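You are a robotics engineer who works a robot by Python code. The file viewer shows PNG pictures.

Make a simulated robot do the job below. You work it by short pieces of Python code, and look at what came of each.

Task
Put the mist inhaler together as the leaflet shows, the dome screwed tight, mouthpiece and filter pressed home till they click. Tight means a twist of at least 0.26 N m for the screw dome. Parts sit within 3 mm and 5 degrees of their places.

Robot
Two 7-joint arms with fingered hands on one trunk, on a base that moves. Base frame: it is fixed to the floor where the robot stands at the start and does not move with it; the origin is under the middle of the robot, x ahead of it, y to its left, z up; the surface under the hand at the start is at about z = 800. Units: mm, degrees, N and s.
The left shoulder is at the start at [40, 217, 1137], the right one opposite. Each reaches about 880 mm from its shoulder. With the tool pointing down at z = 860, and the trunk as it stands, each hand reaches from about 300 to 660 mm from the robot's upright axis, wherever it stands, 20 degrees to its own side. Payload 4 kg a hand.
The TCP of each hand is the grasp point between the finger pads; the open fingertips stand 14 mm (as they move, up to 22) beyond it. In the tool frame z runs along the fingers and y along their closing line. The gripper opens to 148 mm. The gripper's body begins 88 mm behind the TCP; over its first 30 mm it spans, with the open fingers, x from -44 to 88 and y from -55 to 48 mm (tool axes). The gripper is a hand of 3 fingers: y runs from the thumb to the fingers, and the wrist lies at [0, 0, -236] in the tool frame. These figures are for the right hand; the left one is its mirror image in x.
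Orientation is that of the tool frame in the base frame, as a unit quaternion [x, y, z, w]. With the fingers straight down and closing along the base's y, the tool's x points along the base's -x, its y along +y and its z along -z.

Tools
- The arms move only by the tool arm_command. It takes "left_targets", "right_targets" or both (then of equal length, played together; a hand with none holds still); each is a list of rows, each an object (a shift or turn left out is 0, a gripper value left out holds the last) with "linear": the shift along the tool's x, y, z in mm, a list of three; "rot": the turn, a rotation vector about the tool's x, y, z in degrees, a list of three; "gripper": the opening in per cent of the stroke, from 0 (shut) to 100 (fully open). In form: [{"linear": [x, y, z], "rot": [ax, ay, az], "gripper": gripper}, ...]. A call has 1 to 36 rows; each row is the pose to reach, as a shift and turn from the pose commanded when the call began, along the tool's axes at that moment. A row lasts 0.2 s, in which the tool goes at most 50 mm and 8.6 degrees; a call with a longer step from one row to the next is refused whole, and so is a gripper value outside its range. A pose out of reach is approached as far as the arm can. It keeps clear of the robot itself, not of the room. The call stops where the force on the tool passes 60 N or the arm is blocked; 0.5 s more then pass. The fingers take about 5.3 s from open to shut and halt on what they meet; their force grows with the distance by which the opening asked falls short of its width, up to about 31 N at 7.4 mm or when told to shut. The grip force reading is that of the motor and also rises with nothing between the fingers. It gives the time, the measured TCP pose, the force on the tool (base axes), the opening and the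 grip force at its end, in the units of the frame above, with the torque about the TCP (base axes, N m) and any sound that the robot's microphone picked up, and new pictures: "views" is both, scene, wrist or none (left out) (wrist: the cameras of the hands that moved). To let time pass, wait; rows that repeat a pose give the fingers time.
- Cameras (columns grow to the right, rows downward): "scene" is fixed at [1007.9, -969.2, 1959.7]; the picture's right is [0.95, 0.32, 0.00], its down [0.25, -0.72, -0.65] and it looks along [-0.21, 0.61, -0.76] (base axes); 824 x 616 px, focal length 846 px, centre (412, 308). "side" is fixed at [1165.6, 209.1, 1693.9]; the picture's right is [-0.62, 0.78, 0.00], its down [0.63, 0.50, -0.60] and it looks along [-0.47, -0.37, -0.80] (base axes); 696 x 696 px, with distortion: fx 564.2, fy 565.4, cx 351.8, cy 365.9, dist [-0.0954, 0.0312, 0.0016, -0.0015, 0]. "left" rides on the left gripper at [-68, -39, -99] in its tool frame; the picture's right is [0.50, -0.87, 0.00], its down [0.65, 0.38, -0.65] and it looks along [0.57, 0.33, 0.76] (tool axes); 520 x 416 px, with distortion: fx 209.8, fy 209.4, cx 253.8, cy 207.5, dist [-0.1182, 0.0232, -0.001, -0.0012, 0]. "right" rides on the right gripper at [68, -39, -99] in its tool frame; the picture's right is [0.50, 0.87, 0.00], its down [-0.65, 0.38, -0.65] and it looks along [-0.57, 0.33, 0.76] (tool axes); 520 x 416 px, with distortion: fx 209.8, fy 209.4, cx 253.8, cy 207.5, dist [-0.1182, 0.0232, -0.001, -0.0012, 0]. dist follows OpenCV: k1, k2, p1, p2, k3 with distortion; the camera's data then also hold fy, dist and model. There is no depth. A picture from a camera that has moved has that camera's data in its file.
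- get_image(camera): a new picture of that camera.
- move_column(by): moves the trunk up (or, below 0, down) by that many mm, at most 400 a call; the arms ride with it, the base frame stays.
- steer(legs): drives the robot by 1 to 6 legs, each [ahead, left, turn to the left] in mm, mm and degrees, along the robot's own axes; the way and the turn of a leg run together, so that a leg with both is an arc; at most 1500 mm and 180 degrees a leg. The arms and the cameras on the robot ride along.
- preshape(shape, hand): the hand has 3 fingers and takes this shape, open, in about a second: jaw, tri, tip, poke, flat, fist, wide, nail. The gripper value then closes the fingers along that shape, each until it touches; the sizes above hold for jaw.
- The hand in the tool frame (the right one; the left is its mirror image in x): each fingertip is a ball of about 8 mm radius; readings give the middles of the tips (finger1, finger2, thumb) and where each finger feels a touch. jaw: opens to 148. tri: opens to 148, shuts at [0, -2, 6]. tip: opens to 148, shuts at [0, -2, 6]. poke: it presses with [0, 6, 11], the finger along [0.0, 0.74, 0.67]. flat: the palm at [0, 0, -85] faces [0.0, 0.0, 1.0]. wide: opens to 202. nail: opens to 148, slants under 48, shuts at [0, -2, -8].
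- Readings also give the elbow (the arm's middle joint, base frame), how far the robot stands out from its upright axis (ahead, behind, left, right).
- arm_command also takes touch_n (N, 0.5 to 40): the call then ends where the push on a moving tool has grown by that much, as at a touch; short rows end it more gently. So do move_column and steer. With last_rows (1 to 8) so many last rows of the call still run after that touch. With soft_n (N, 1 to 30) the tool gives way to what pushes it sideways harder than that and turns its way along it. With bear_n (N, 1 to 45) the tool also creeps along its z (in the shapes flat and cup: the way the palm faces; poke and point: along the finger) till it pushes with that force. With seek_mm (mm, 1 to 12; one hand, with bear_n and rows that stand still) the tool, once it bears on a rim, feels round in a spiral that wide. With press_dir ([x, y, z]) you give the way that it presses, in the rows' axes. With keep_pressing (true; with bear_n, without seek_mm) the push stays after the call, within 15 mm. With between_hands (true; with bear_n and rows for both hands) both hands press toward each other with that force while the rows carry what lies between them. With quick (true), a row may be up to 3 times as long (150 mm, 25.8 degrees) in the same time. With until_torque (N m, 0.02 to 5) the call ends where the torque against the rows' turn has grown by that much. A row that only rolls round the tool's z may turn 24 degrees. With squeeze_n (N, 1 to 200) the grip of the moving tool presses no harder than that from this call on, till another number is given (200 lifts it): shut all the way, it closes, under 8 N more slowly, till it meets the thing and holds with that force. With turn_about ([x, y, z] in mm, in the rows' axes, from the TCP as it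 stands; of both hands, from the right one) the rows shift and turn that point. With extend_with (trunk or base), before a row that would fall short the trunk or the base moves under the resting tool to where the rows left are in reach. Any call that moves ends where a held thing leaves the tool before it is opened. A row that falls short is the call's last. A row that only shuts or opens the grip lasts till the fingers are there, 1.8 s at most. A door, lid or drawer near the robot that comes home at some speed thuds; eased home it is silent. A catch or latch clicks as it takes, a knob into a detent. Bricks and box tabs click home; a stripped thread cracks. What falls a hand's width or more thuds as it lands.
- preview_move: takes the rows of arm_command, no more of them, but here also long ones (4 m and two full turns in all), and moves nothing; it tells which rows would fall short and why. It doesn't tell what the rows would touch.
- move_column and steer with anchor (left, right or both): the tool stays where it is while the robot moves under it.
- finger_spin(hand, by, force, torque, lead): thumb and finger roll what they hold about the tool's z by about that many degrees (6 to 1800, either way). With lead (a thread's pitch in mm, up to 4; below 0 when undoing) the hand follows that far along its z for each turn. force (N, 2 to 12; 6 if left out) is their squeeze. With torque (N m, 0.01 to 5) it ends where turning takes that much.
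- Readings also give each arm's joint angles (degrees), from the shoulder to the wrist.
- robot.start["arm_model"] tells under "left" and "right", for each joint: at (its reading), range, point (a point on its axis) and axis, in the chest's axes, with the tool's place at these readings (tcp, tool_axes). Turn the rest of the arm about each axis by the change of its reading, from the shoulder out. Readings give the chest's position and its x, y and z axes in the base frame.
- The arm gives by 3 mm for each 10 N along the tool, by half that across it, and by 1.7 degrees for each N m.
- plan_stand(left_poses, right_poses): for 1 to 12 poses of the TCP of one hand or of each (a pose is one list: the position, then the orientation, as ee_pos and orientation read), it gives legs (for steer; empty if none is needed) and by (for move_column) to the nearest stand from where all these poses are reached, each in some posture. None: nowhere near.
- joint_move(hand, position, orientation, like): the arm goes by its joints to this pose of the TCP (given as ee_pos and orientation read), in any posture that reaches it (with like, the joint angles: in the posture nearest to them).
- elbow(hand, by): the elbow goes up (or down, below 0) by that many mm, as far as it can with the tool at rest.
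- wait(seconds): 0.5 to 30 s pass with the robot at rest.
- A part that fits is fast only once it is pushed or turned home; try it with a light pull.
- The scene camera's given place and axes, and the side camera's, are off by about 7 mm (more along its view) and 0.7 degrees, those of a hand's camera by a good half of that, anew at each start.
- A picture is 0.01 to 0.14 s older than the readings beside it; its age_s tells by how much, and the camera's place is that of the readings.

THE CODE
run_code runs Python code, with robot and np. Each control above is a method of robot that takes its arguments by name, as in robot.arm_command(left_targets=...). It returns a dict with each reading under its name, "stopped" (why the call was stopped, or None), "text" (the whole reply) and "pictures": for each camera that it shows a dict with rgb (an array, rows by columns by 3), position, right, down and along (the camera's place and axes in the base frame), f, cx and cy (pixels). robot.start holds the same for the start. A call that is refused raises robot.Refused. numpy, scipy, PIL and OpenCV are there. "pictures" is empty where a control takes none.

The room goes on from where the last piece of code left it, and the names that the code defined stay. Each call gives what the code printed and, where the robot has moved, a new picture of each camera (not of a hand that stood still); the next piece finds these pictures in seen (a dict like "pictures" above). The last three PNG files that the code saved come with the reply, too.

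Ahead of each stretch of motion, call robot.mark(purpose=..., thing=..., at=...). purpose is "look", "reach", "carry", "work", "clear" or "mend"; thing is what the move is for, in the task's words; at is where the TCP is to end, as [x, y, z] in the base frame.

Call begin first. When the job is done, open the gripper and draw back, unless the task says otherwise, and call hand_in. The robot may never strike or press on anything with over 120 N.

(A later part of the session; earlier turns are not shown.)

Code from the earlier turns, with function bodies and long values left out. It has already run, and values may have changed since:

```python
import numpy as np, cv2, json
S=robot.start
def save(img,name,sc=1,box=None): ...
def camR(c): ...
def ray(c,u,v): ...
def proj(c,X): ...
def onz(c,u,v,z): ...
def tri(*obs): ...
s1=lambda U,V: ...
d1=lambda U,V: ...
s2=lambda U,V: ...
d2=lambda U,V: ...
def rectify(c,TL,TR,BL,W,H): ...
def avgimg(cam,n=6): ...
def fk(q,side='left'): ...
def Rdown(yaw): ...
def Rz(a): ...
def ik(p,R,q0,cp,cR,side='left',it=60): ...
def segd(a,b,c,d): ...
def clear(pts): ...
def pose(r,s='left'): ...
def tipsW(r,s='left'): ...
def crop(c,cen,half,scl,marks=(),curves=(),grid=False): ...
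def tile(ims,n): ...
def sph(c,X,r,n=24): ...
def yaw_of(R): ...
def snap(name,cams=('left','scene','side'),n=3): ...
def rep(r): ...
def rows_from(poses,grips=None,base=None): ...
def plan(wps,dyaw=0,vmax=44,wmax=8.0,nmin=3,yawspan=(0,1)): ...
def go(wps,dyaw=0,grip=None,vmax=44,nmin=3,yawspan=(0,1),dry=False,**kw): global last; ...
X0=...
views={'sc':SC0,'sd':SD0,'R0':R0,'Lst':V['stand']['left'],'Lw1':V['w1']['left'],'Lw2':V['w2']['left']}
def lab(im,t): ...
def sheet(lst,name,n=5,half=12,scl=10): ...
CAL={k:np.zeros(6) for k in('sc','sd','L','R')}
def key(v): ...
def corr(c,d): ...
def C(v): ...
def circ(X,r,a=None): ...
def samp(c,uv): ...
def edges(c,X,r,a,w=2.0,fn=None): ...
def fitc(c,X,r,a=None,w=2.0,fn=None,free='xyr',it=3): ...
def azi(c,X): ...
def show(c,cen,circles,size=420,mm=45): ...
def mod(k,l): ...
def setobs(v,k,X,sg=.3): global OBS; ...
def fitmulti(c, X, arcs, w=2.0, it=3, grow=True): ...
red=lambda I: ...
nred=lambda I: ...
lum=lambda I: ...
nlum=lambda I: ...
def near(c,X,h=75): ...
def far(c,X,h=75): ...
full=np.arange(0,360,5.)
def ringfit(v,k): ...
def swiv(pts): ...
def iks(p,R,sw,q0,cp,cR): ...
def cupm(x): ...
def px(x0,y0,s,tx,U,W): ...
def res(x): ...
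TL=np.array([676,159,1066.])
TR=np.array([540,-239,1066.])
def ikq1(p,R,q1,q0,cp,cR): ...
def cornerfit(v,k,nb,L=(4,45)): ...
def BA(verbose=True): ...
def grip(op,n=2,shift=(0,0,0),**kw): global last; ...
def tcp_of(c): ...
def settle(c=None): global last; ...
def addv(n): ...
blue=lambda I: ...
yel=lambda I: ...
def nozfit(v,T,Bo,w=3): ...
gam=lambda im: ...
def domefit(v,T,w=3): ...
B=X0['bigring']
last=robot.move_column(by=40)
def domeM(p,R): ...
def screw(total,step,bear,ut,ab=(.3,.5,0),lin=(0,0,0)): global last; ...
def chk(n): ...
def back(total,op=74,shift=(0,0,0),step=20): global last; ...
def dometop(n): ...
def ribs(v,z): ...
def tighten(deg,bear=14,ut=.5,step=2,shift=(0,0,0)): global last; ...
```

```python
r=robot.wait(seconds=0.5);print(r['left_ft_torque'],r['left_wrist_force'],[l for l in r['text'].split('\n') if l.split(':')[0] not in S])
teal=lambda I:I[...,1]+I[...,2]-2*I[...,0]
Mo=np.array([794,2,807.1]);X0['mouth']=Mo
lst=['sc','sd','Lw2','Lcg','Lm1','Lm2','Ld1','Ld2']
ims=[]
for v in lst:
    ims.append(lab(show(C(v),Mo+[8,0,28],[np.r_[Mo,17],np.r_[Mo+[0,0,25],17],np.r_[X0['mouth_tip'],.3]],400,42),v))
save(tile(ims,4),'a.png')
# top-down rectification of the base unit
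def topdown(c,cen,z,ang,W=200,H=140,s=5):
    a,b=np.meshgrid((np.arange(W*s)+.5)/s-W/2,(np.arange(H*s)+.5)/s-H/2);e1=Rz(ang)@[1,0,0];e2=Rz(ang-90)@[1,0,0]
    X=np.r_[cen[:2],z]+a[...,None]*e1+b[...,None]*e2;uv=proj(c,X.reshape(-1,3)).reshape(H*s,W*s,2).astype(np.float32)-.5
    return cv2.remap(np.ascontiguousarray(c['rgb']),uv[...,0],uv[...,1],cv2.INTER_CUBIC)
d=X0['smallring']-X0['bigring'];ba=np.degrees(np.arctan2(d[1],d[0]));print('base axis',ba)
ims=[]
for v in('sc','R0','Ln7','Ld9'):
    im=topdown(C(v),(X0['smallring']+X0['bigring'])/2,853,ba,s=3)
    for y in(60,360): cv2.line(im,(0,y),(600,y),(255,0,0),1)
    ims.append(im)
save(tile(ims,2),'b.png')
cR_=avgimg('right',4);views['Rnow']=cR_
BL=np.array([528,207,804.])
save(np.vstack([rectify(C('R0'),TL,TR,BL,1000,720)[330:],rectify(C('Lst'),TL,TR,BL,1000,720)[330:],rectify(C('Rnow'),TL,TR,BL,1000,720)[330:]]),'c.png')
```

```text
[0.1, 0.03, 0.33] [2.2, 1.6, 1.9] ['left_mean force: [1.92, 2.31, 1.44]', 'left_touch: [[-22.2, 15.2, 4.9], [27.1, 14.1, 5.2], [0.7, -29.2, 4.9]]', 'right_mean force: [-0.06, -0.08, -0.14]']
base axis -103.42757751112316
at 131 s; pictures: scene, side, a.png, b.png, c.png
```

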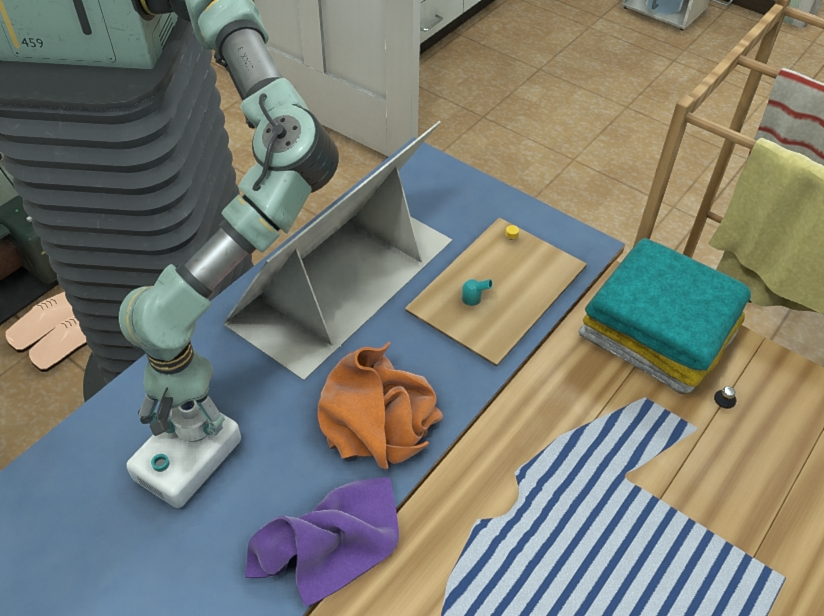

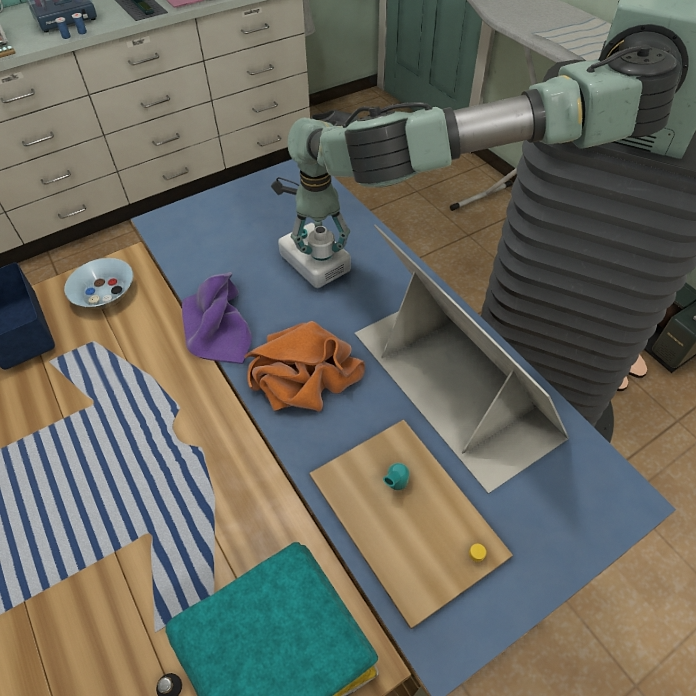

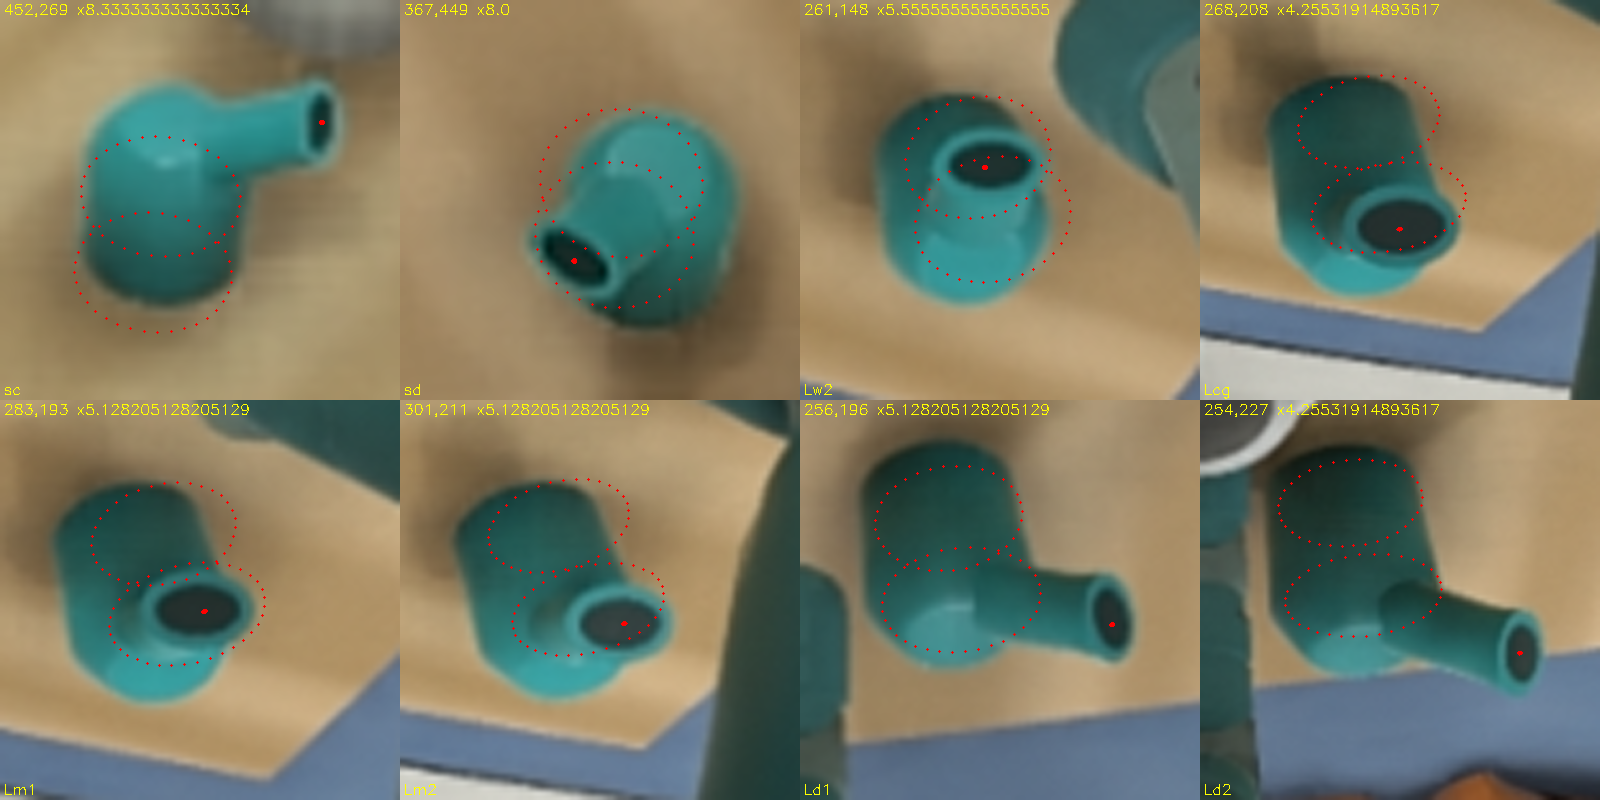

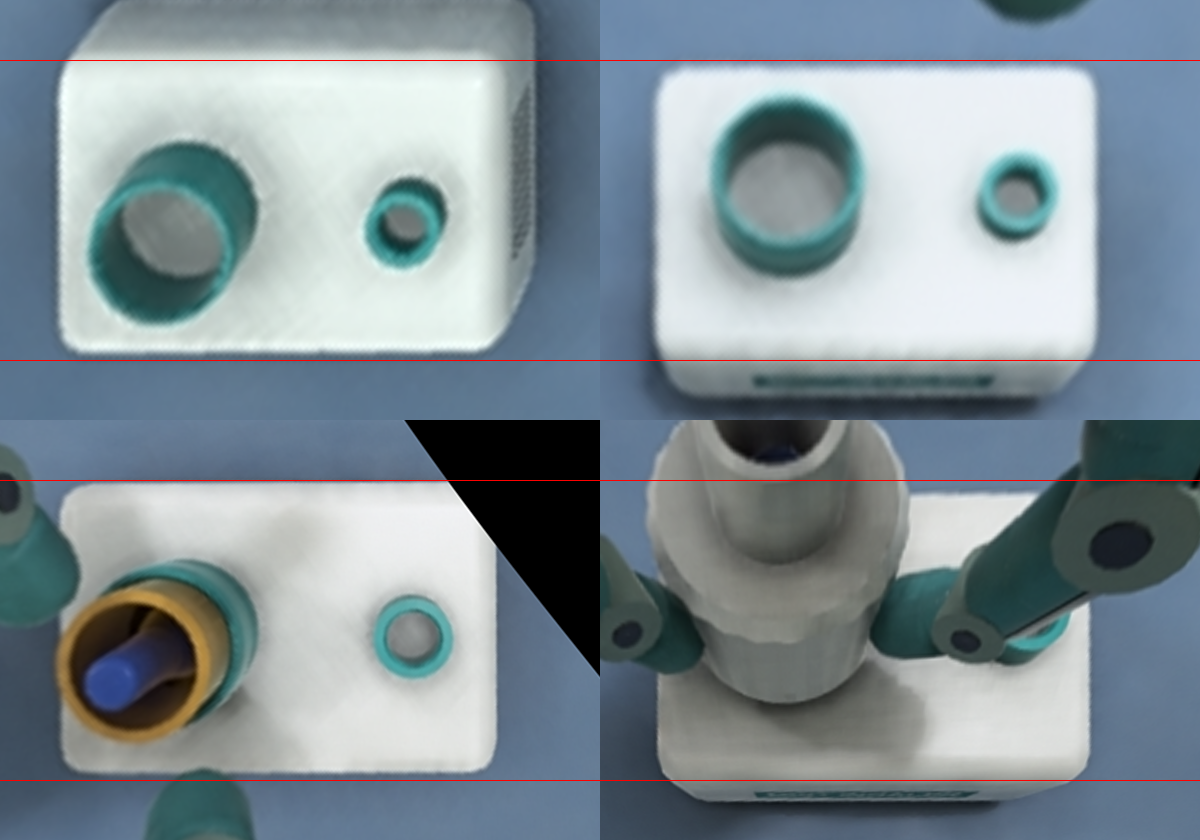

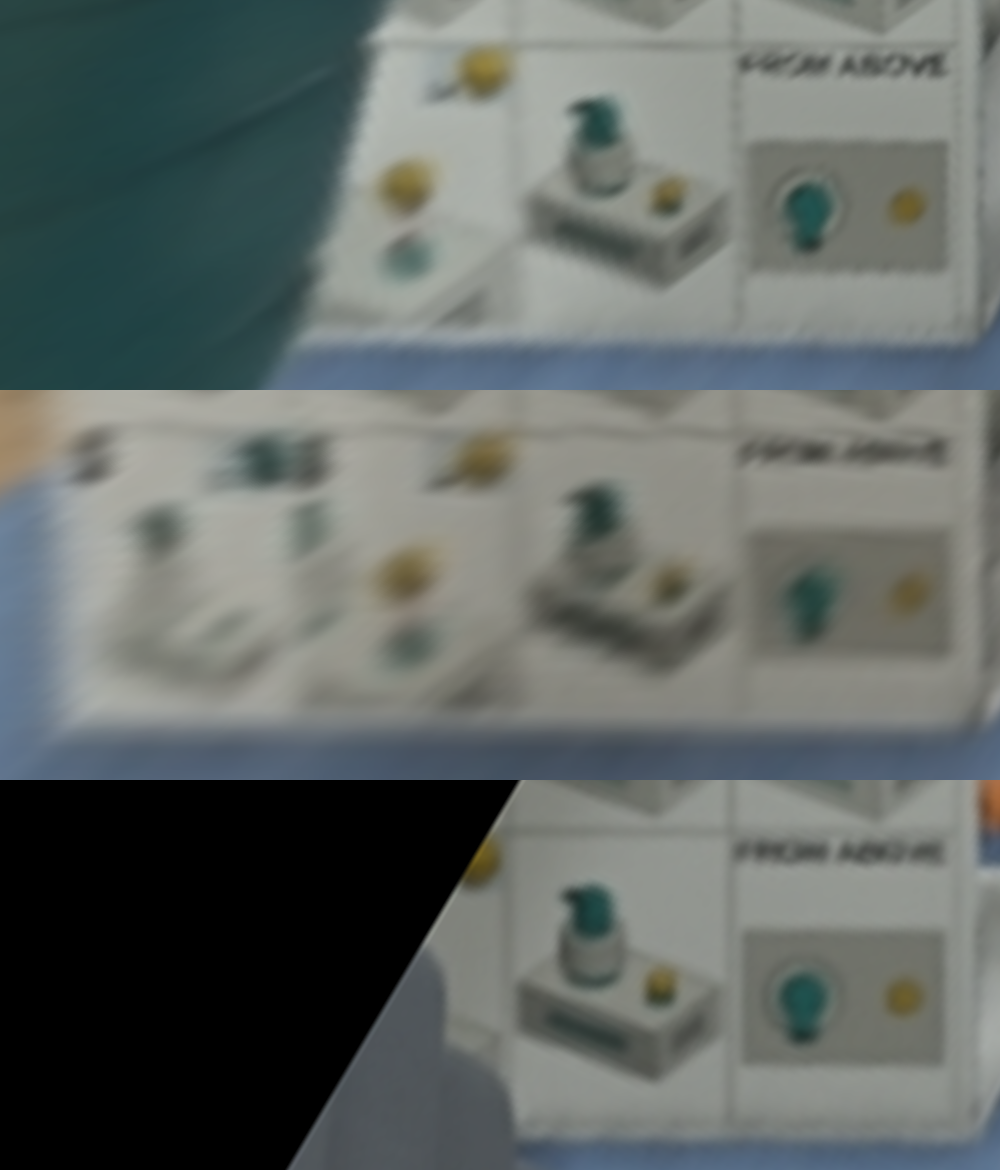

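```python
Mo=np.array([792,9.5,807.1])
def darkc(c,X,rad_mm=11):
    uv=proj(c,X)[0];q=(X-c['position'])@camR(c);h=rad_mm*c['f']/q[2]*1.3
    a,b=np.meshgrid(np.linspace(-h,h,121),np.linspace(-h,h,121));G=samp(c,np.stack([a+uv[0],b+uv[1]],-1))[...,1]
    lo=np.percentile(G[50:71,50:71],30);best=None
    for dt in(22,16,11,7):
        n,l=cv2.connectedComponents((G<lo+dt).astype(np.uint8));k=l[60,60];m=l==k
        if k and not(m[0].any() or m[-1].any() or m[:,0].any() or m[:,-1].any()): return uv+[a[m].mean(),b[m].mean()]
    return None
for v in lst:
    c=C(v);f=fitmulti(c,Mo,[(0,17,near(c,Mo,88),nred,1)],w=3);t=darkc(c,X0['mouth_tip'])
    T=onz(c,*t,858.0);d=T-f[0];print(v,f,T,round(np.degrees(np.arctan2(d[1],d[0])),1));setobs(v,'mouth',f[0],.4);setobs(v,'mouth_tip',T)
X0['mouth']=Mo
setobs('Ld1','dome',fitmulti(C('Ld1'),X0['dome'],[(0,9.8,full,nlum,1)],w=3)[0]);setobs('Ld2','dome',fitmulti(C('Ld2'),X0['dome'],[(0,9.8,full,nlum,1)],w=5)[0])
for v in('Ld1','Ld2'):
    f=fitmulti(C(v),X0['filter'],[(0,12,full,yel,1)],w=3);print(v,f);setobs(v,'filter',f[0],.6)
for v in('Ln7','Ld6','Ld10','Ld12'): setobs(v,'smallring',ringfit(v,'smallring')[0],.4)
BA(False)
Mo=X0['mouth'];d=X0['mouth_tip']-Mo;sp=np.degrees(np.arctan2(d[1],d[0]));print(Mo,X0['mouth_tip'],sp,CAL['L'],X0['filter'],X0['smallring'],X0['bigring'],X0['board1'])
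```

```text
sc (array([793.74,   9.87, 807.1 ]), np.float64(0.36), 0.03, 37) [824.71  11.06 858.  ] 2.2
sd (array([794.59,   9.7 , 807.1 ]), np.float64(-0.39), 0.29, 37) [824.75  11.02 858.  ] 2.5
Lw2 (array([794.23,   8.23, 807.1 ]), np.float64(0.47), 0.08, 37) [825.45  10.04 858.  ] 3.3
Lcg (array([793.49,   8.76, 807.1 ]), np.float64(0.62), 0.1, 37) [825.67  10.79 858.  ] 3.6
Lm1 (array([794.  ,  10.52, 807.1 ]), np.float64(0.23), 0.1, 37) [825.43  12.32 858.  ] 3.3
Lm2 (array([792.7 ,   9.55, 807.1 ]), np.float64(0.5), 0.08, 37) [824.81  11.74 858.  ] 3.9
Ld1 (array([794.41,   9.6 , 807.1 ]), np.float64(0.55), 0.1, 37) [825.43  12.76 858.  ] 5.8
Ld2 (array([793.84,   7.16, 807.1 ]), np.float64(0.8), 0.11, 37) [825.19  10.67 858.  ] 6.4
Ld1 (array([823.7 , 183.14, 829.15]), np.float64(0.37), 0.2, 73)
Ld2 (array([823.19, 182.75, 829.15]), np.float64(0.39), 0.11, 65)
[794.4    9.65 807.79] [825.08  11.23 857.65] 2.9636936356149155 [ 0.33  2.17  0.98 -0.24 -0.17 -0.33] [823.17 183.88 829.49] [ 462.34 -496.56  865.4 ] [ 479.69 -423.74  876.12] [785.69 230.96 807.13]
at 131 s; pictures: none, as the robot has not moved
```

```python
p,R=settle()
robot.mark(purpose='clear',thing='screw dome',at=[p[0],p[1],955])
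grip(70,n=1)
go([p+[0,0,62]],vmax=22)
vs=addv('d13')
T=np.r_[B[:2],919.5];o=[]
for v in vs:
    f=fitmulti(C(v),T,[(0,10,full,nlum,1)],w=4 if v[0]=='L' else 2.5);print('  ',v,f)
    if f[2]<.2:o.append((C(v),*proj(C(v),f[0])[0]))
print(tri(*o));NK=tri(*o)[0]
Mo=np.array([794.1,9.4,807.1])
robot.mark(purpose='reach',thing='mouthpiece',at=[Mo[0],Mo[1],837])
go([[570,-410,965],[700,-315,972],[800,-130,962],[Mo[0]+1,Mo[1],928]],dyaw=33.3-yaw_of(pose(last)[1]),grip=56,vmax=40)
last=robot.move_column(by=-40);rep(last)
vs=addv('p1')
def mouthfit(v,Mb,Tp):
    c=C(v);f=fitmulti(c,Mb,[(0,17,near(c,Mb,88),nred,1)],w=4);t=darkc(c,Tp);T=onz(c,*t,Tp[2]) if t is not None else Tp*np.nan;d=T-f[0];return f,T,round(float(np.degrees(np.arctan2(d[1],d[0]))),1)
print(mouthfit('Lp1',Mo,X0['mouth_tip']))
save(tile([show(C(v),Mo+[8,0,28],[np.r_[Mo,17],np.r_[Mo+[0,0,33],17],np.r_[Mo+[0,0,45],11],np.r_[X0['mouth_tip'],.3]],520,45) for v in vs],3),'a.png')
```

```text
t 131.7 stop None p [ 482.6 -424.8  887.8] yaw -45.8 z-axis [-0.19 -0.17] F [-0.6, 0.0, 0.3] T [-0.05, -0.01, 0.01] open 71.1 gf 0.1
   q [80.3, 36.4, -109.6, 80.0, -114.7, 74.6, -35.3] elbow [584.8, -190.0, 1253.0] tips [[-36.7, 21.9, 4.7], [37.0, 21.5, 5.7], [-0.4, -42.8, 4.7]] chest [102.9, 34.1, 1312.7]
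   forearm clr 140 ['left_mean force: [0.47, 0.76, 0.99]', 'right_mean force: [-0.06, 0.26, -0.11]', "left joints allow a turn about the tool's z of: [140.0, -230.0]"]
t 133.5 stop None p [ 481.8 -426.   948.7] yaw -45.8 z-axis [-0.19 -0.17] F [-0.6, 0.9, -0.1] T [-0.02, 0.04, 0.0] open 71.2 gf 0.1
   q [87.4, 38.7, -109.7, 85.7, -113.6, 80.7, -35.9] elbow [598.9, -183.2, 1291.1] tips [[-36.4, 21.4, 4.8], [37.0, 21.5, 5.7], [-0.4, -42.8, 4.7]] chest [103.0, 34.1, 1312.7]
   forearm clr 184 ["left joints allow a turn about the tool's z of: [140.0, -230.0]"]
settled [ 482.17 -425.09  948.78] [-0.18 -0.14] -45.7
   sc_d13 (array([ 479.35, -423.54,  919.5 ]), np.float64(-0.01), 0.0, 73)
   sd_d13 (array([ 479.43, -423.79,  919.5 ]), np.float64(0.01), 0.1, 73)
   Ld13 (array([ 480.65, -422.62,  919.5 ]), np.float64(0.32), 0.08, 73)
(array([ 480.2, -423.4,  920.2]), [0.7, 0.2, 0.7])
t 138.5 stop None p [792.3  11.7 931.6] yaw 33.1 z-axis [ 0.03 -0.11] F [0.8, 0.1, -0.4] T [-0.01, -0.02, 0.0] open 55.4 gf 0.0
   q [88.3, 105.9, -116.8, 92.5, -110.8, 72.2, -14.7] elbow [650.7, 216.3, 1300.1] tips [[-31.5, 17.9, 6.3], [31.5, 18.4, 4.9], [-0.1, -34.5, 6.2]] chest [104.5, 35.7, 1311.9]
   forearm clr 172 ["left joints allow a turn about the tool's z of: [160.0, -220.0]"]
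t 139.7 stop None p [792.1  10.7 891.5] yaw 33.1 z-axis [ 0.03 -0.11] F [-0.6, -0.1, -1.0] T [-0.04, -0.02, 0.03] open 55.4 gf 0.1
   q [87.6, 105.9, -116.2, 92.7, -110.6, 72.0, -14.6] elbow [649.3, 213.9, 1261.6] tips [[-31.5, 17.9, 6.3], [31.5, 18.4, 4.9], [-0.1, -34.5, 6.2]] chest [105.4, 37.1, 1270.6]
   forearm clr 139 []
settled [792.31  11.32 891.78] [ 0.17 -0.22] 33.0
((array([798.29,   9.27, 807.1 ]), np.float64(-1.01), 1.19, 37), array([825.16,  10.94, 857.65]), 3.5)
at 140 s; pictures: scene, right, left, side, a.png
```

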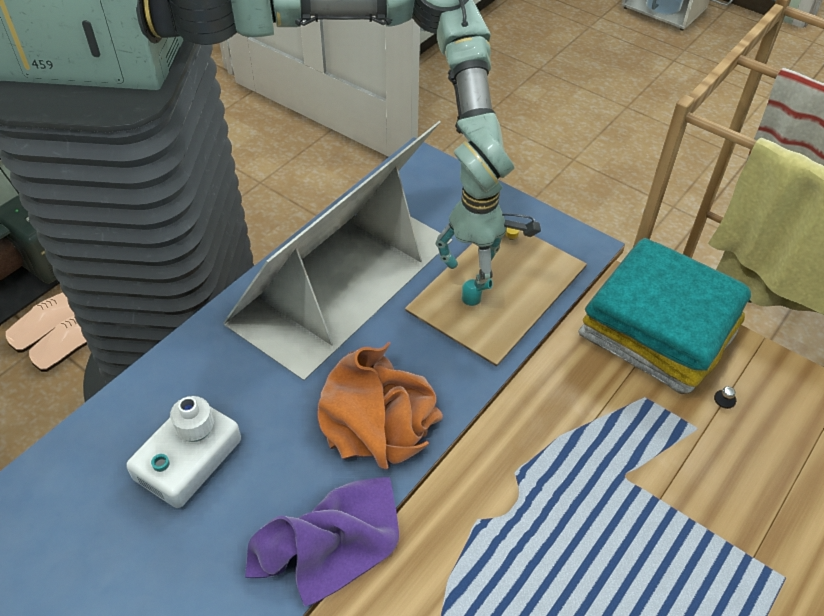

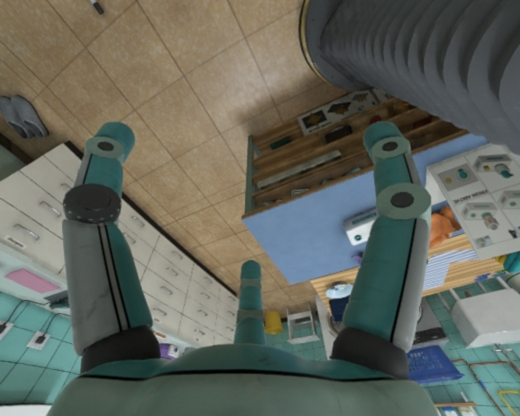

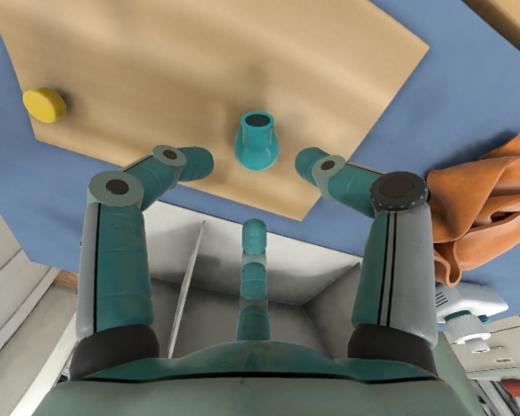

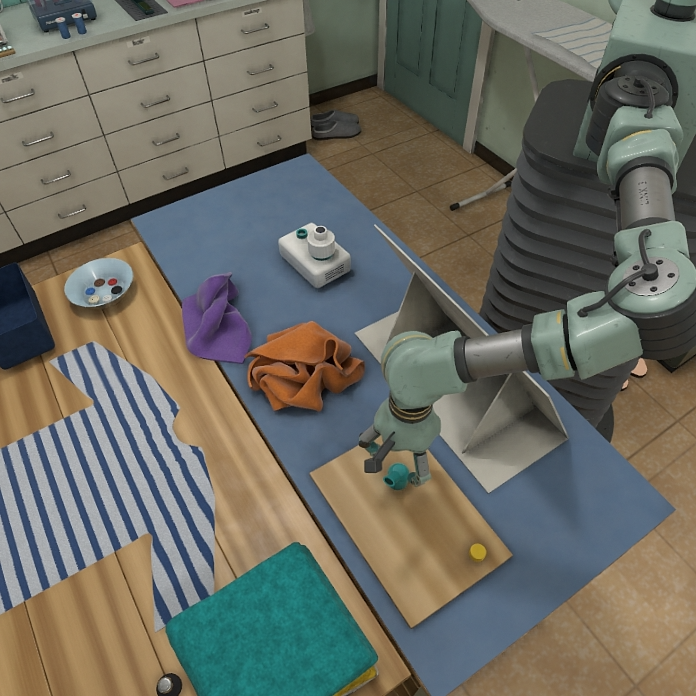

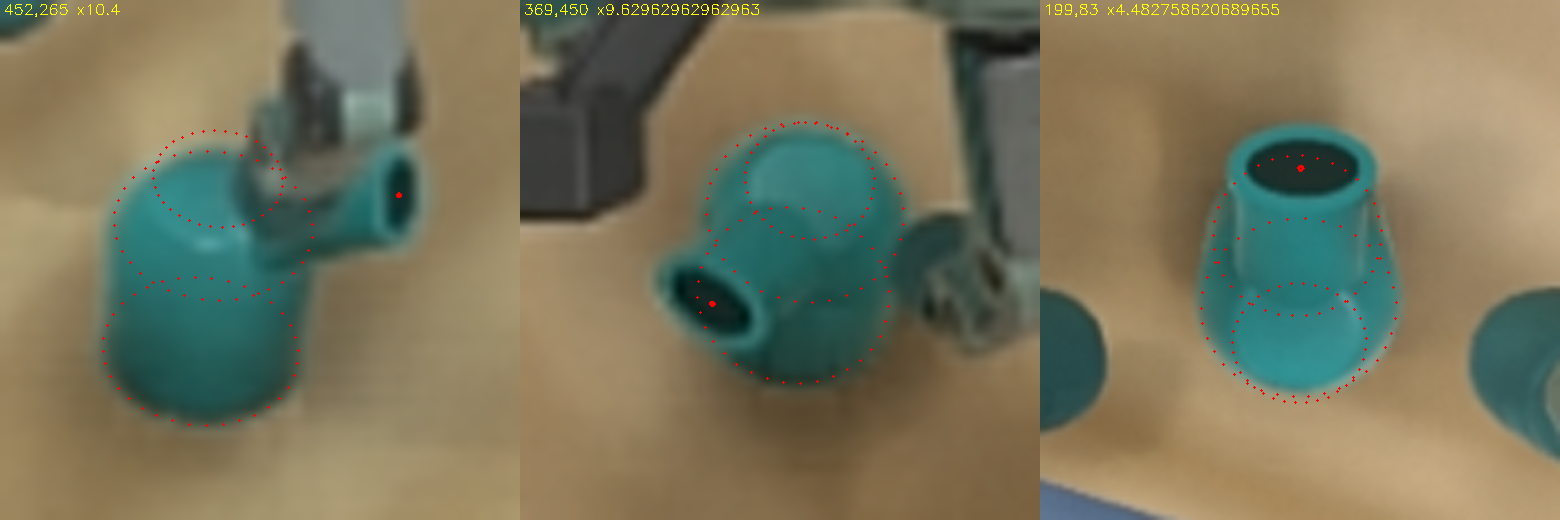

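```python
tg=np.array([794.6,9.0,833.0])
go([tg+[0,0,38],tg],vmax=6,grip=52)
vs=addv('p2');p,R=pose(last)
def mfit(v,top,tip,w=3):
    c=C(v);f=fitmulti(c,top,[(0,11,far(c,top,60),nred,1),(-11,17.3,np.r_[azi(c,top)+np.arange(75,110,3.),azi(c,top)-np.arange(75,110,3.)],nred,1)],w=w,grow=False)
    t=darkc(c,tip);T=onz(c,*t,tip[2]) if t is not None else tip*np.nan;d=T-f[0];return f,T,round(float(np.degrees(np.arctan2(d[1],d[0]))),1)
print(mfit('Lp1',Mo+[0,0,40],X0['mouth_tip']))
f,T,a=mfit('Lp2',Mo+[0,0,40],X0['mouth_tip']);print(f,T,a)
d=Mo+(T-X0['mouth_tip'])*.6-(p+R@[.4,.7,0]);print(d)
if np.linalg.norm(d[:2])<4:
    grip(0,n=5,shift=[d[0],d[1],0],squeeze_n=30)
    vs=addv('p3');p,R=pose(last)
    f,T,a=mfit('Lp3',Mo+[0,0,40],X0['mouth_tip']);print(f,T,a,R.T@(f[0]-p),R.T@(T-p))
save(tile([show(C(v),Mo+[8,0,28],[np.r_[Mo,17.3],np.r_[Mo+[0,0,29],17.3],np.r_[Mo+[0,0,40],11],np.r_[X0['mouth_tip'],.3]],520,45) for v in vs],3),'a.png')
```

```text
t 142.9 stop None p [792.7   9.5 832.7] yaw 33.5 z-axis [-0.24  0.41] F [-0.7, -0.7, -0.5] T [0.01, -0.01, 0.02] open 51.2 gf 0.1
   q [81.5, 97.9, -125.5, 85.9, -98.8, 54.5, -10.0] elbow [672.1, 174.4, 1254.7] tips [[-29.4, 17.4, 6.3], [29.1, 17.4, 6.1], [0.2, -34.6, 6.5]] chest [105.5, 36.9, 1271.1]
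   forearm clr 120 ["left joints allow a turn about the tool's z of: [160.0, -180.0]"]
settled [792.99  10.14 832.1 ] [-0.39  0.39] 33.6
((array([793.07,   9.78, 847.1 ]), np.float64(0.0), 0.21, 50), array([825.16,  10.94, 857.65]), 2.1)
(array([793.21,   9.56, 847.1 ]), np.float64(0.0), 0.3, 50) [823.92  11.62 857.65] 3.8
[  1.14  -0.87 -25.01]
t 144.4 stop None p [796.4   7.5 832.6] yaw 33.5 z-axis [-0.28  0.52] F [0.2, -0.5, -0.2] T [0.01, -0.01, -0.01] open 32.2 gf 30.6
   q [81.5, 97.6, -125.4, 85.5, -98.6, 54.7, -10.3] elbow [670.2, 169.7, 1258.4] tips [[-21.6, 11.6, 4.7], [19.1, 10.9, 4.9], [-0.1, -20.4, 4.2]] chest [105.6, 36.7, 1271.1]
   forearm clr 123 ['left_mean force: [0.11, -0.02, 0.1]', 'left_touch: [[-17.8, 10.4, 4.9], [14.3, 8.7, 4.0], [-0.7, -16.0, 4.4]]', 'right_mean force: [-0.11, -0.09, 0.02]', "left joints allow a turn about the tool's z of: [160.0, -180.0]"]
settled [795.41   7.76 832.48] [-0.38  0.53] 33.6
(array([793.49,   9.25, 847.1 ]), np.float64(0.0), 0.3, 41) [825.99  13.03 857.65] 6.6 [  0.78   2.46 -14.59] [-28.38 -12.24 -25.32]
at 144 s; pictures: scene, left, side, a.png
```

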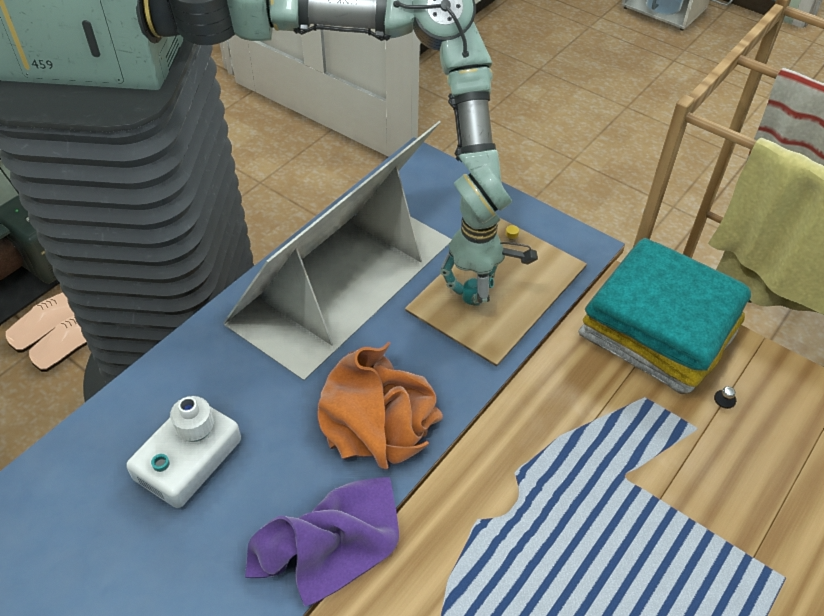

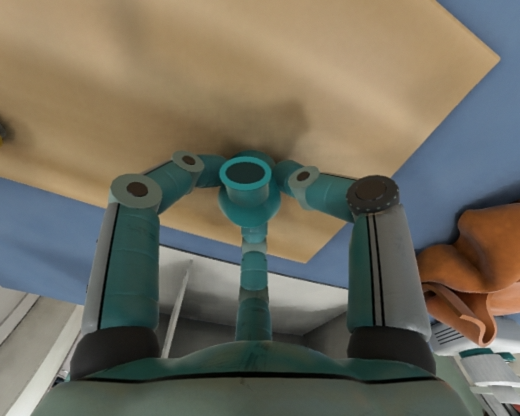

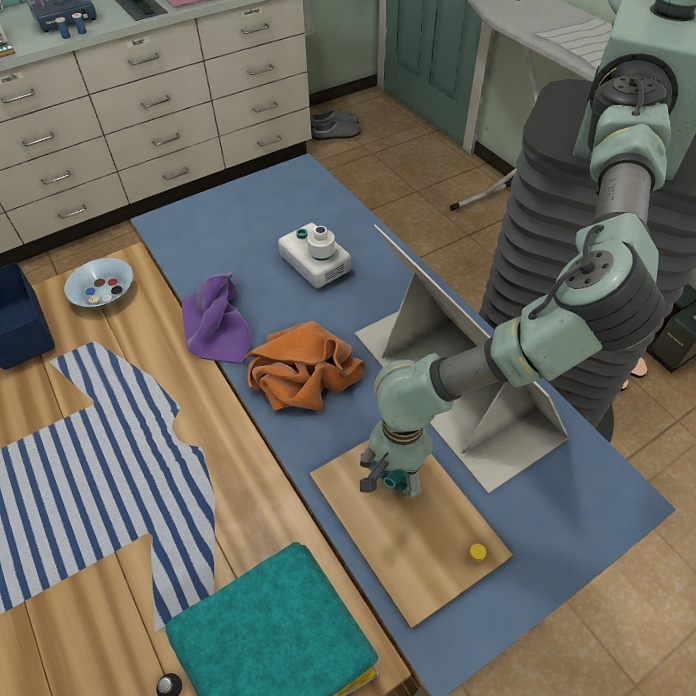

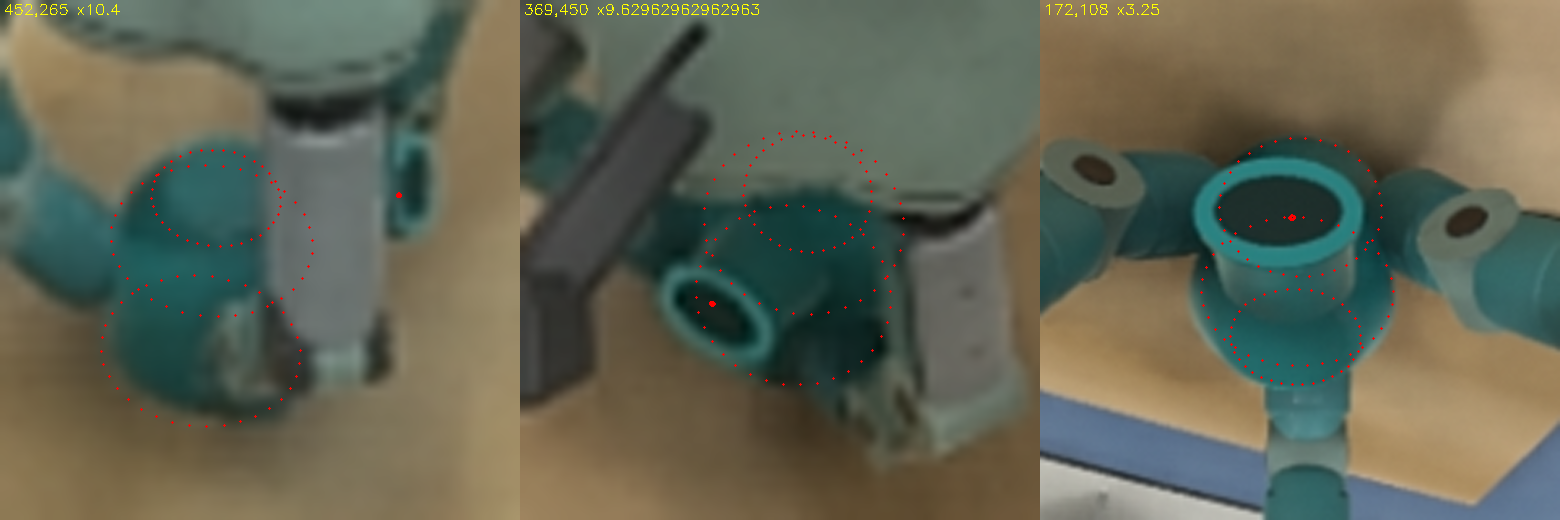

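```python
mtop=R.T@(np.array([794.3,9.6,848.1])-p);mtip=R.T@(np.array([826.4,13,858.6])-p);mAx=R.T@[0,0,1.]
NK=np.array([479.9,-423.6,920.])
robot.mark(purpose='carry',thing='mouthpiece',at=[NK[0],NK[1],930])
last=robot.move_column(by=40);rep(last);settle()
off=Rdown(-165)@mtop
go([[800,-5,910],[800,-130,965],[705,-320,975],[580,-415,972],[NK[0]-off[0],NK[1]-off[1],959]],dyaw=-165-yaw_of(pose(last)[1]),vmax=38)
vs=addv('p4');p,R=pose(last)
def mM(p,R): t=p+R@mtop;a=R@mAx;return [np.r_[t-40*a,17.3],np.r_[t-11*a,17.3],np.r_[t,11],np.r_[p+R@mtip,.3]]
save(gam(tile([show(C(v),NK+[0,0,25],mM(p,R)+[np.r_[NK,13],np.r_[NK-[0,0,20],28.7]],620,55) for v in vs],3)),'a.png')
```

```text
t 145.7 stop None p [794.9   8.3 871.9] yaw 33.5 z-axis [-0.28  0.52] F [0.3, 0.8, 0.2] T [0.01, -0.01, -0.02] open 32.2 gf 29.8
   q [81.1, 97.8, -125.0, 85.6, -98.7, 54.8, -10.3] elbow [670.6, 169.6, 1298.3] tips [[-21.6, 11.6, 4.7], [19.1, 10.9, 4.9], [-0.1, -20.4, 4.2]] chest [103.8, 34.6, 1311.7]
   forearm clr 149 ['left_touch: [[-17.4, 10.3, 4.3], [13.8, 8.4, 4.0], [-1.0, -15.4, 3.7]]']
28 left hand would fall short: row 25, 26, 27, 28 (row 25: joint 5, 7 at its end (1 is at the shoulder); short by 2.0 mm and 8.0 degrees; another posture of the arm reaches the last pose; with extend_with the robot looks for a place from which the rows are in reach)
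left fingertips at the last pose, as now bent (base frame): [[460.0, -438.0, 954.0], [499.0, -427.0, 954.0], [473.0, -402.0, 955.0]]
settled [794.66   9.17 872.56] [-0.29  0.5 ] 33.6
at 146 s; pictures: scene, right, left, side, a.png
```

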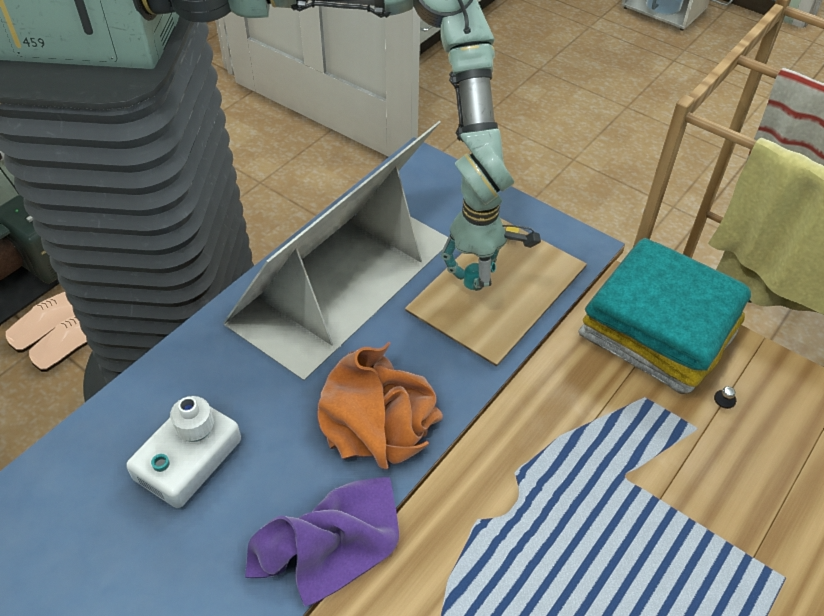

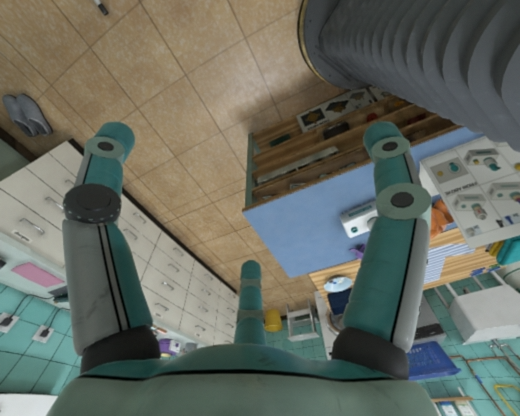

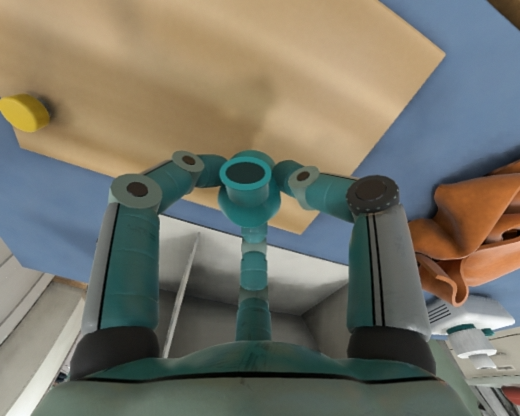

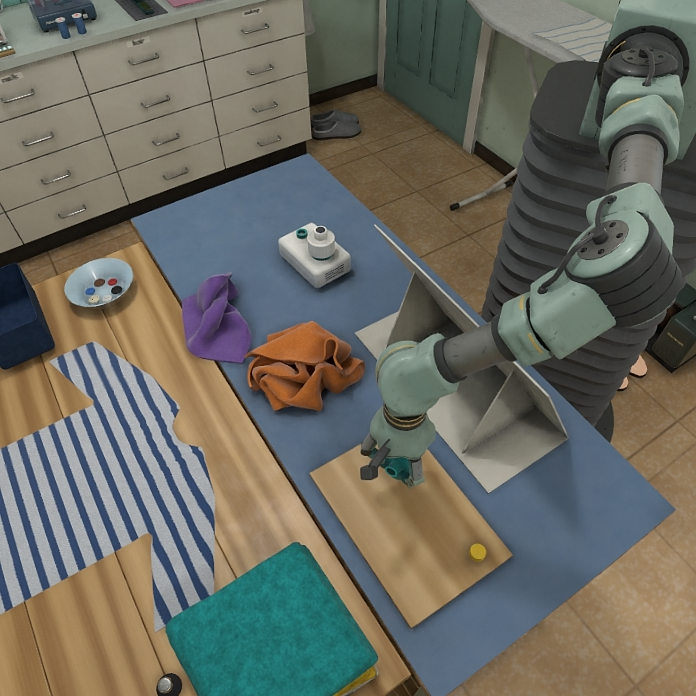

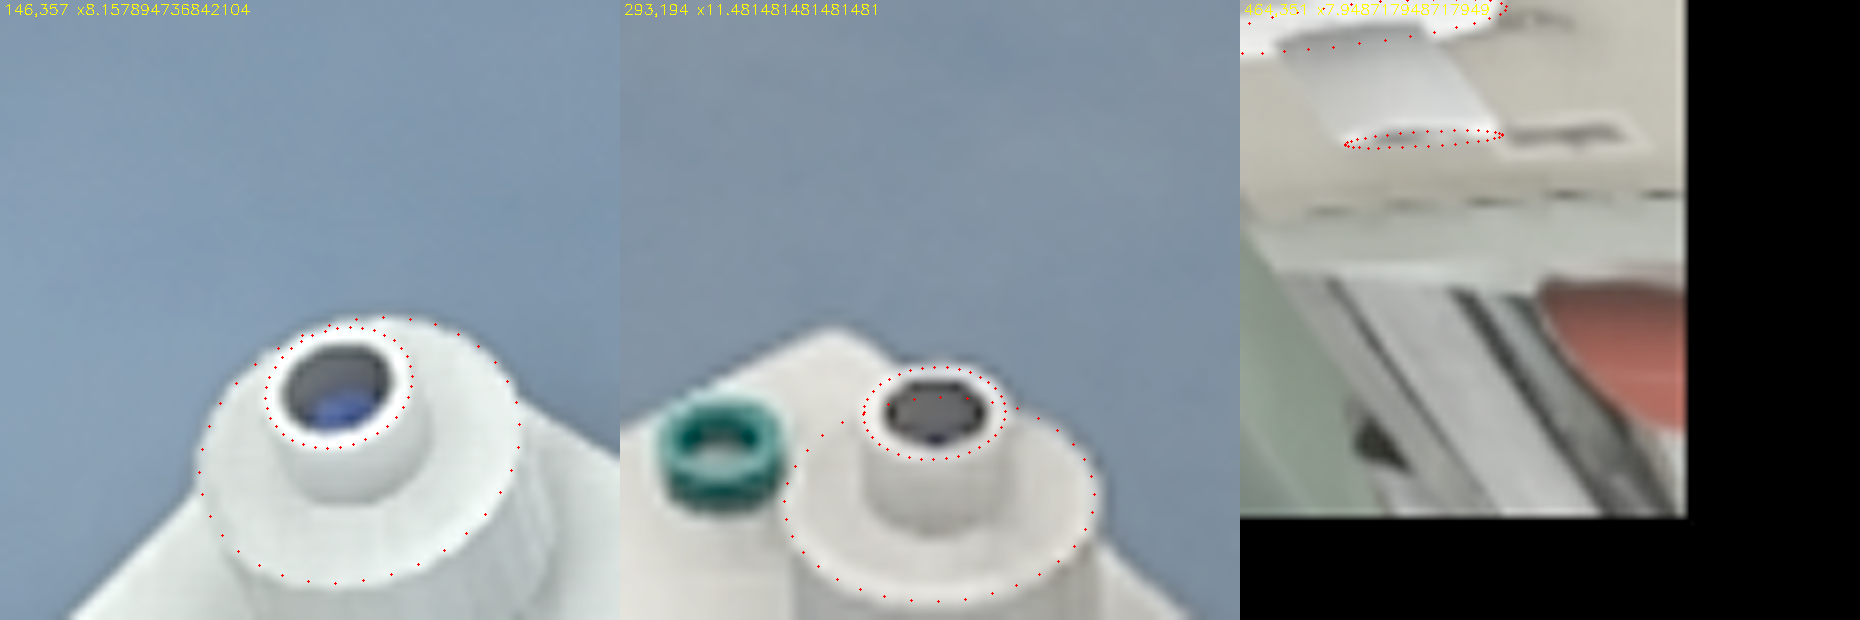

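```python
y0=yaw_of(pose(last)[1])
for ye in(-120,-140,-150,-160):
    print(ye);go([[800,-5,910],[800,-130,965],[705,-320,975],[580,-415,975],[NK[0]-off[0],NK[1]-off[1],972]],dyaw=ye-y0,vmax=38,dry=True)
r=go([[800,-5,910],[800,-130,965],[705,-320,975],[590,-410,978],[505,-423,975]],dyaw=-120-y0,vmax=38)
settle()
go([[NK[0]-off[0],NK[1]-off[1],957]],dyaw=-165-yaw_of(pose(last)[1]),dry=True)
```

```text
-120
23 every row is in reach
left fingertips at the last pose, as now bent (base frame): [[477.0, -446.0, 967.0], [497.0, -410.0, 967.0], [461.0, -411.0, 968.0]]
-140
25 every row is in reach
left fingertips at the last pose, as now bent (base frame): [[469.0, -445.0, 967.0], [500.0, -418.0, 967.0], [465.0, -406.0, 968.0]]
-150
26 left hand would fall short: row 25, 26 (row 25: joint 5, 7 at its end (1 is at the shoulder); short by 2.0 mm and 17.0 degrees; another posture of the arm reaches the last pose; with extend_with the robot looks for a place from which the rows are in reach)
left fingertips at the last pose, as now bent (base frame): [[465.0, -443.0, 967.0], [500.0, -421.0, 967.0], [468.0, -404.0, 968.0]]
-160
28 left hand would fall short: row 25, 26, 27, 28 (row 25: joint 5, 7 at its end (1 is at the shoulder); short by 3.0 mm and 12.0 degrees; another posture of the arm reaches the last pose; with extend_with the robot looks for a place from which the rows are in reach)
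left fingertips at the last pose, as now bent (base frame): [[461.0, -440.0, 967.0], [500.0, -425.0, 967.0], [471.0, -402.0, 968.0]]
t 151.5 stop None p [ 504.  -424.2  973.8] yaw -120.2 z-axis [0. 0.] F [0.1, -0.4, -0.2] T [-0.02, -0.01, 0.0] open 32.2 gf 30.4
   q [88.9, 41.6, -107.1, 85.8, -114.5, 85.5, -114.9] elbow [609.5, -175.9, 1298.5] tips [[-21.6, 11.6, 4.7], [17.6, 11.9, 4.9], [-0.1, -20.4, 4.2]] chest [102.4, 33.9, 1312.9]
   forearm clr 198 ['left_touch: [[-16.7, 10.2, 4.9], [13.6, 9.6, 4.9], [-1.1, -15.3, 3.9]]', "left joints allow a turn about the tool's z of: [60.0, -310.0]"]
9 every row is in reach
left fingertips at the last pose, as now bent (base frame): [[462.0, -438.0, 953.0], [501.0, -427.0, 953.0], [475.0, -401.0, 954.0]]
at 152 s; pictures: scene, left, side
```

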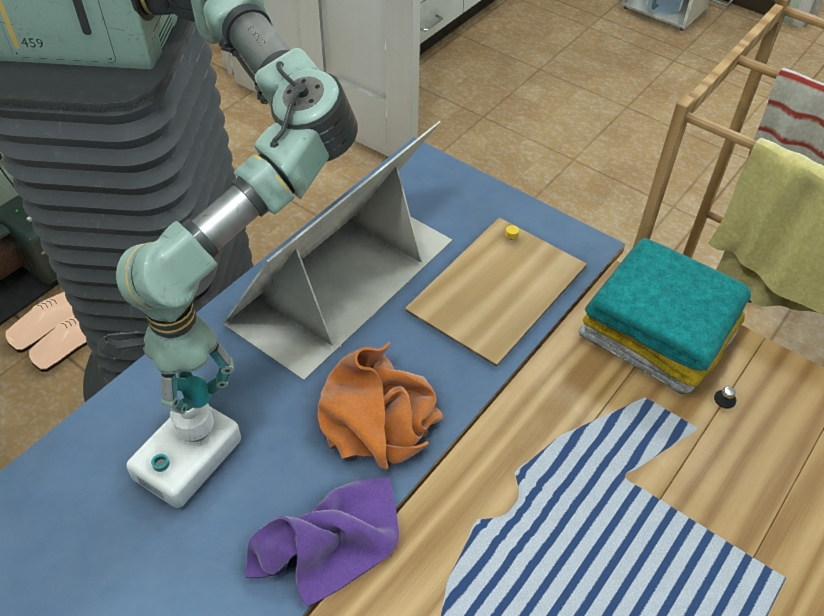

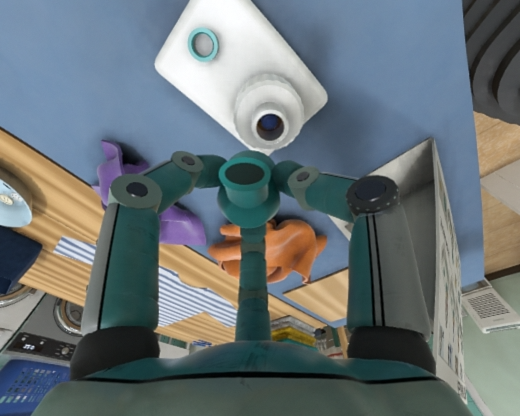

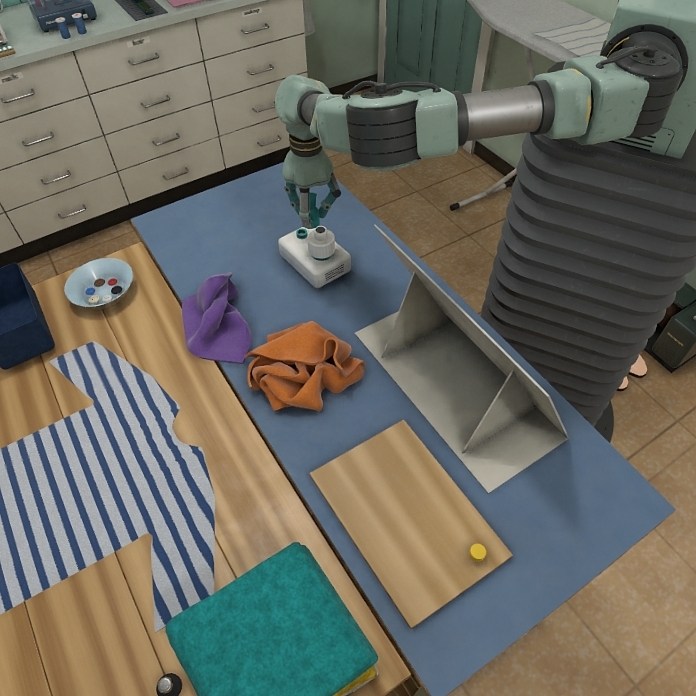

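```python
addv('p5')
go([[NK[0]-off[0],NK[1]-off[1],957]],dyaw=-165-yaw_of(pose(last)[1]),nmin=11)
vs=addv('p6');p,R=pose(last)
save(gam(tile([show(C(v),NK+[0,0,25],mM(p,R)+[np.r_[NK,13],np.r_[NK-[0,0,20],28.7]],620,50) for v in vs],3)),'a.png')
print(mfit('Lp6',p+R@mtop,p+R@mtip),p+R@mtop,p+R@mtip)
```

```text
settled [ 502.75 -423.67  974.83] [-0.05 -0.17] -120.1
t 154.2 stop None p [ 480.1 -420.4  959.5] yaw -165.1 z-axis [0.11 0.01] F [-0.4, 1.0, 0.0] T [-0.03, -0.01, -0.01] open 32.0 gf 30.2
   q [89.8, 39.1, -111.8, 87.9, -112.5, 80.5, -153.7] elbow [597.5, -184.6, 1300.0] tips [[-21.0, 11.8, 4.8], [18.7, 11.8, 5.1], [-0.1, -20.4, 4.2]] chest [102.3, 33.8, 1312.9]
   forearm clr 192 ['left_touch: [[-17.6, 11.0, 5.1], [13.6, 10.4, 4.8], [-1.2, -16.1, 3.3]]', "left joints allow a turn about the tool's z of: [20.0, -350.0]"]
settled [ 480.41 -420.81  958.85] [0.06 0.07] -165.1
((array([ 480.59, -423.1 ,  974.44]), np.float64(0.0), 0.57, 45), array([ 449.71, -416.39,  985.1 ]), 167.7) [ 480.9  -423.09  974.44] [ 449.43 -416.15  985.1 ]
at 154 s; pictures: scene, left, side, a.png
```

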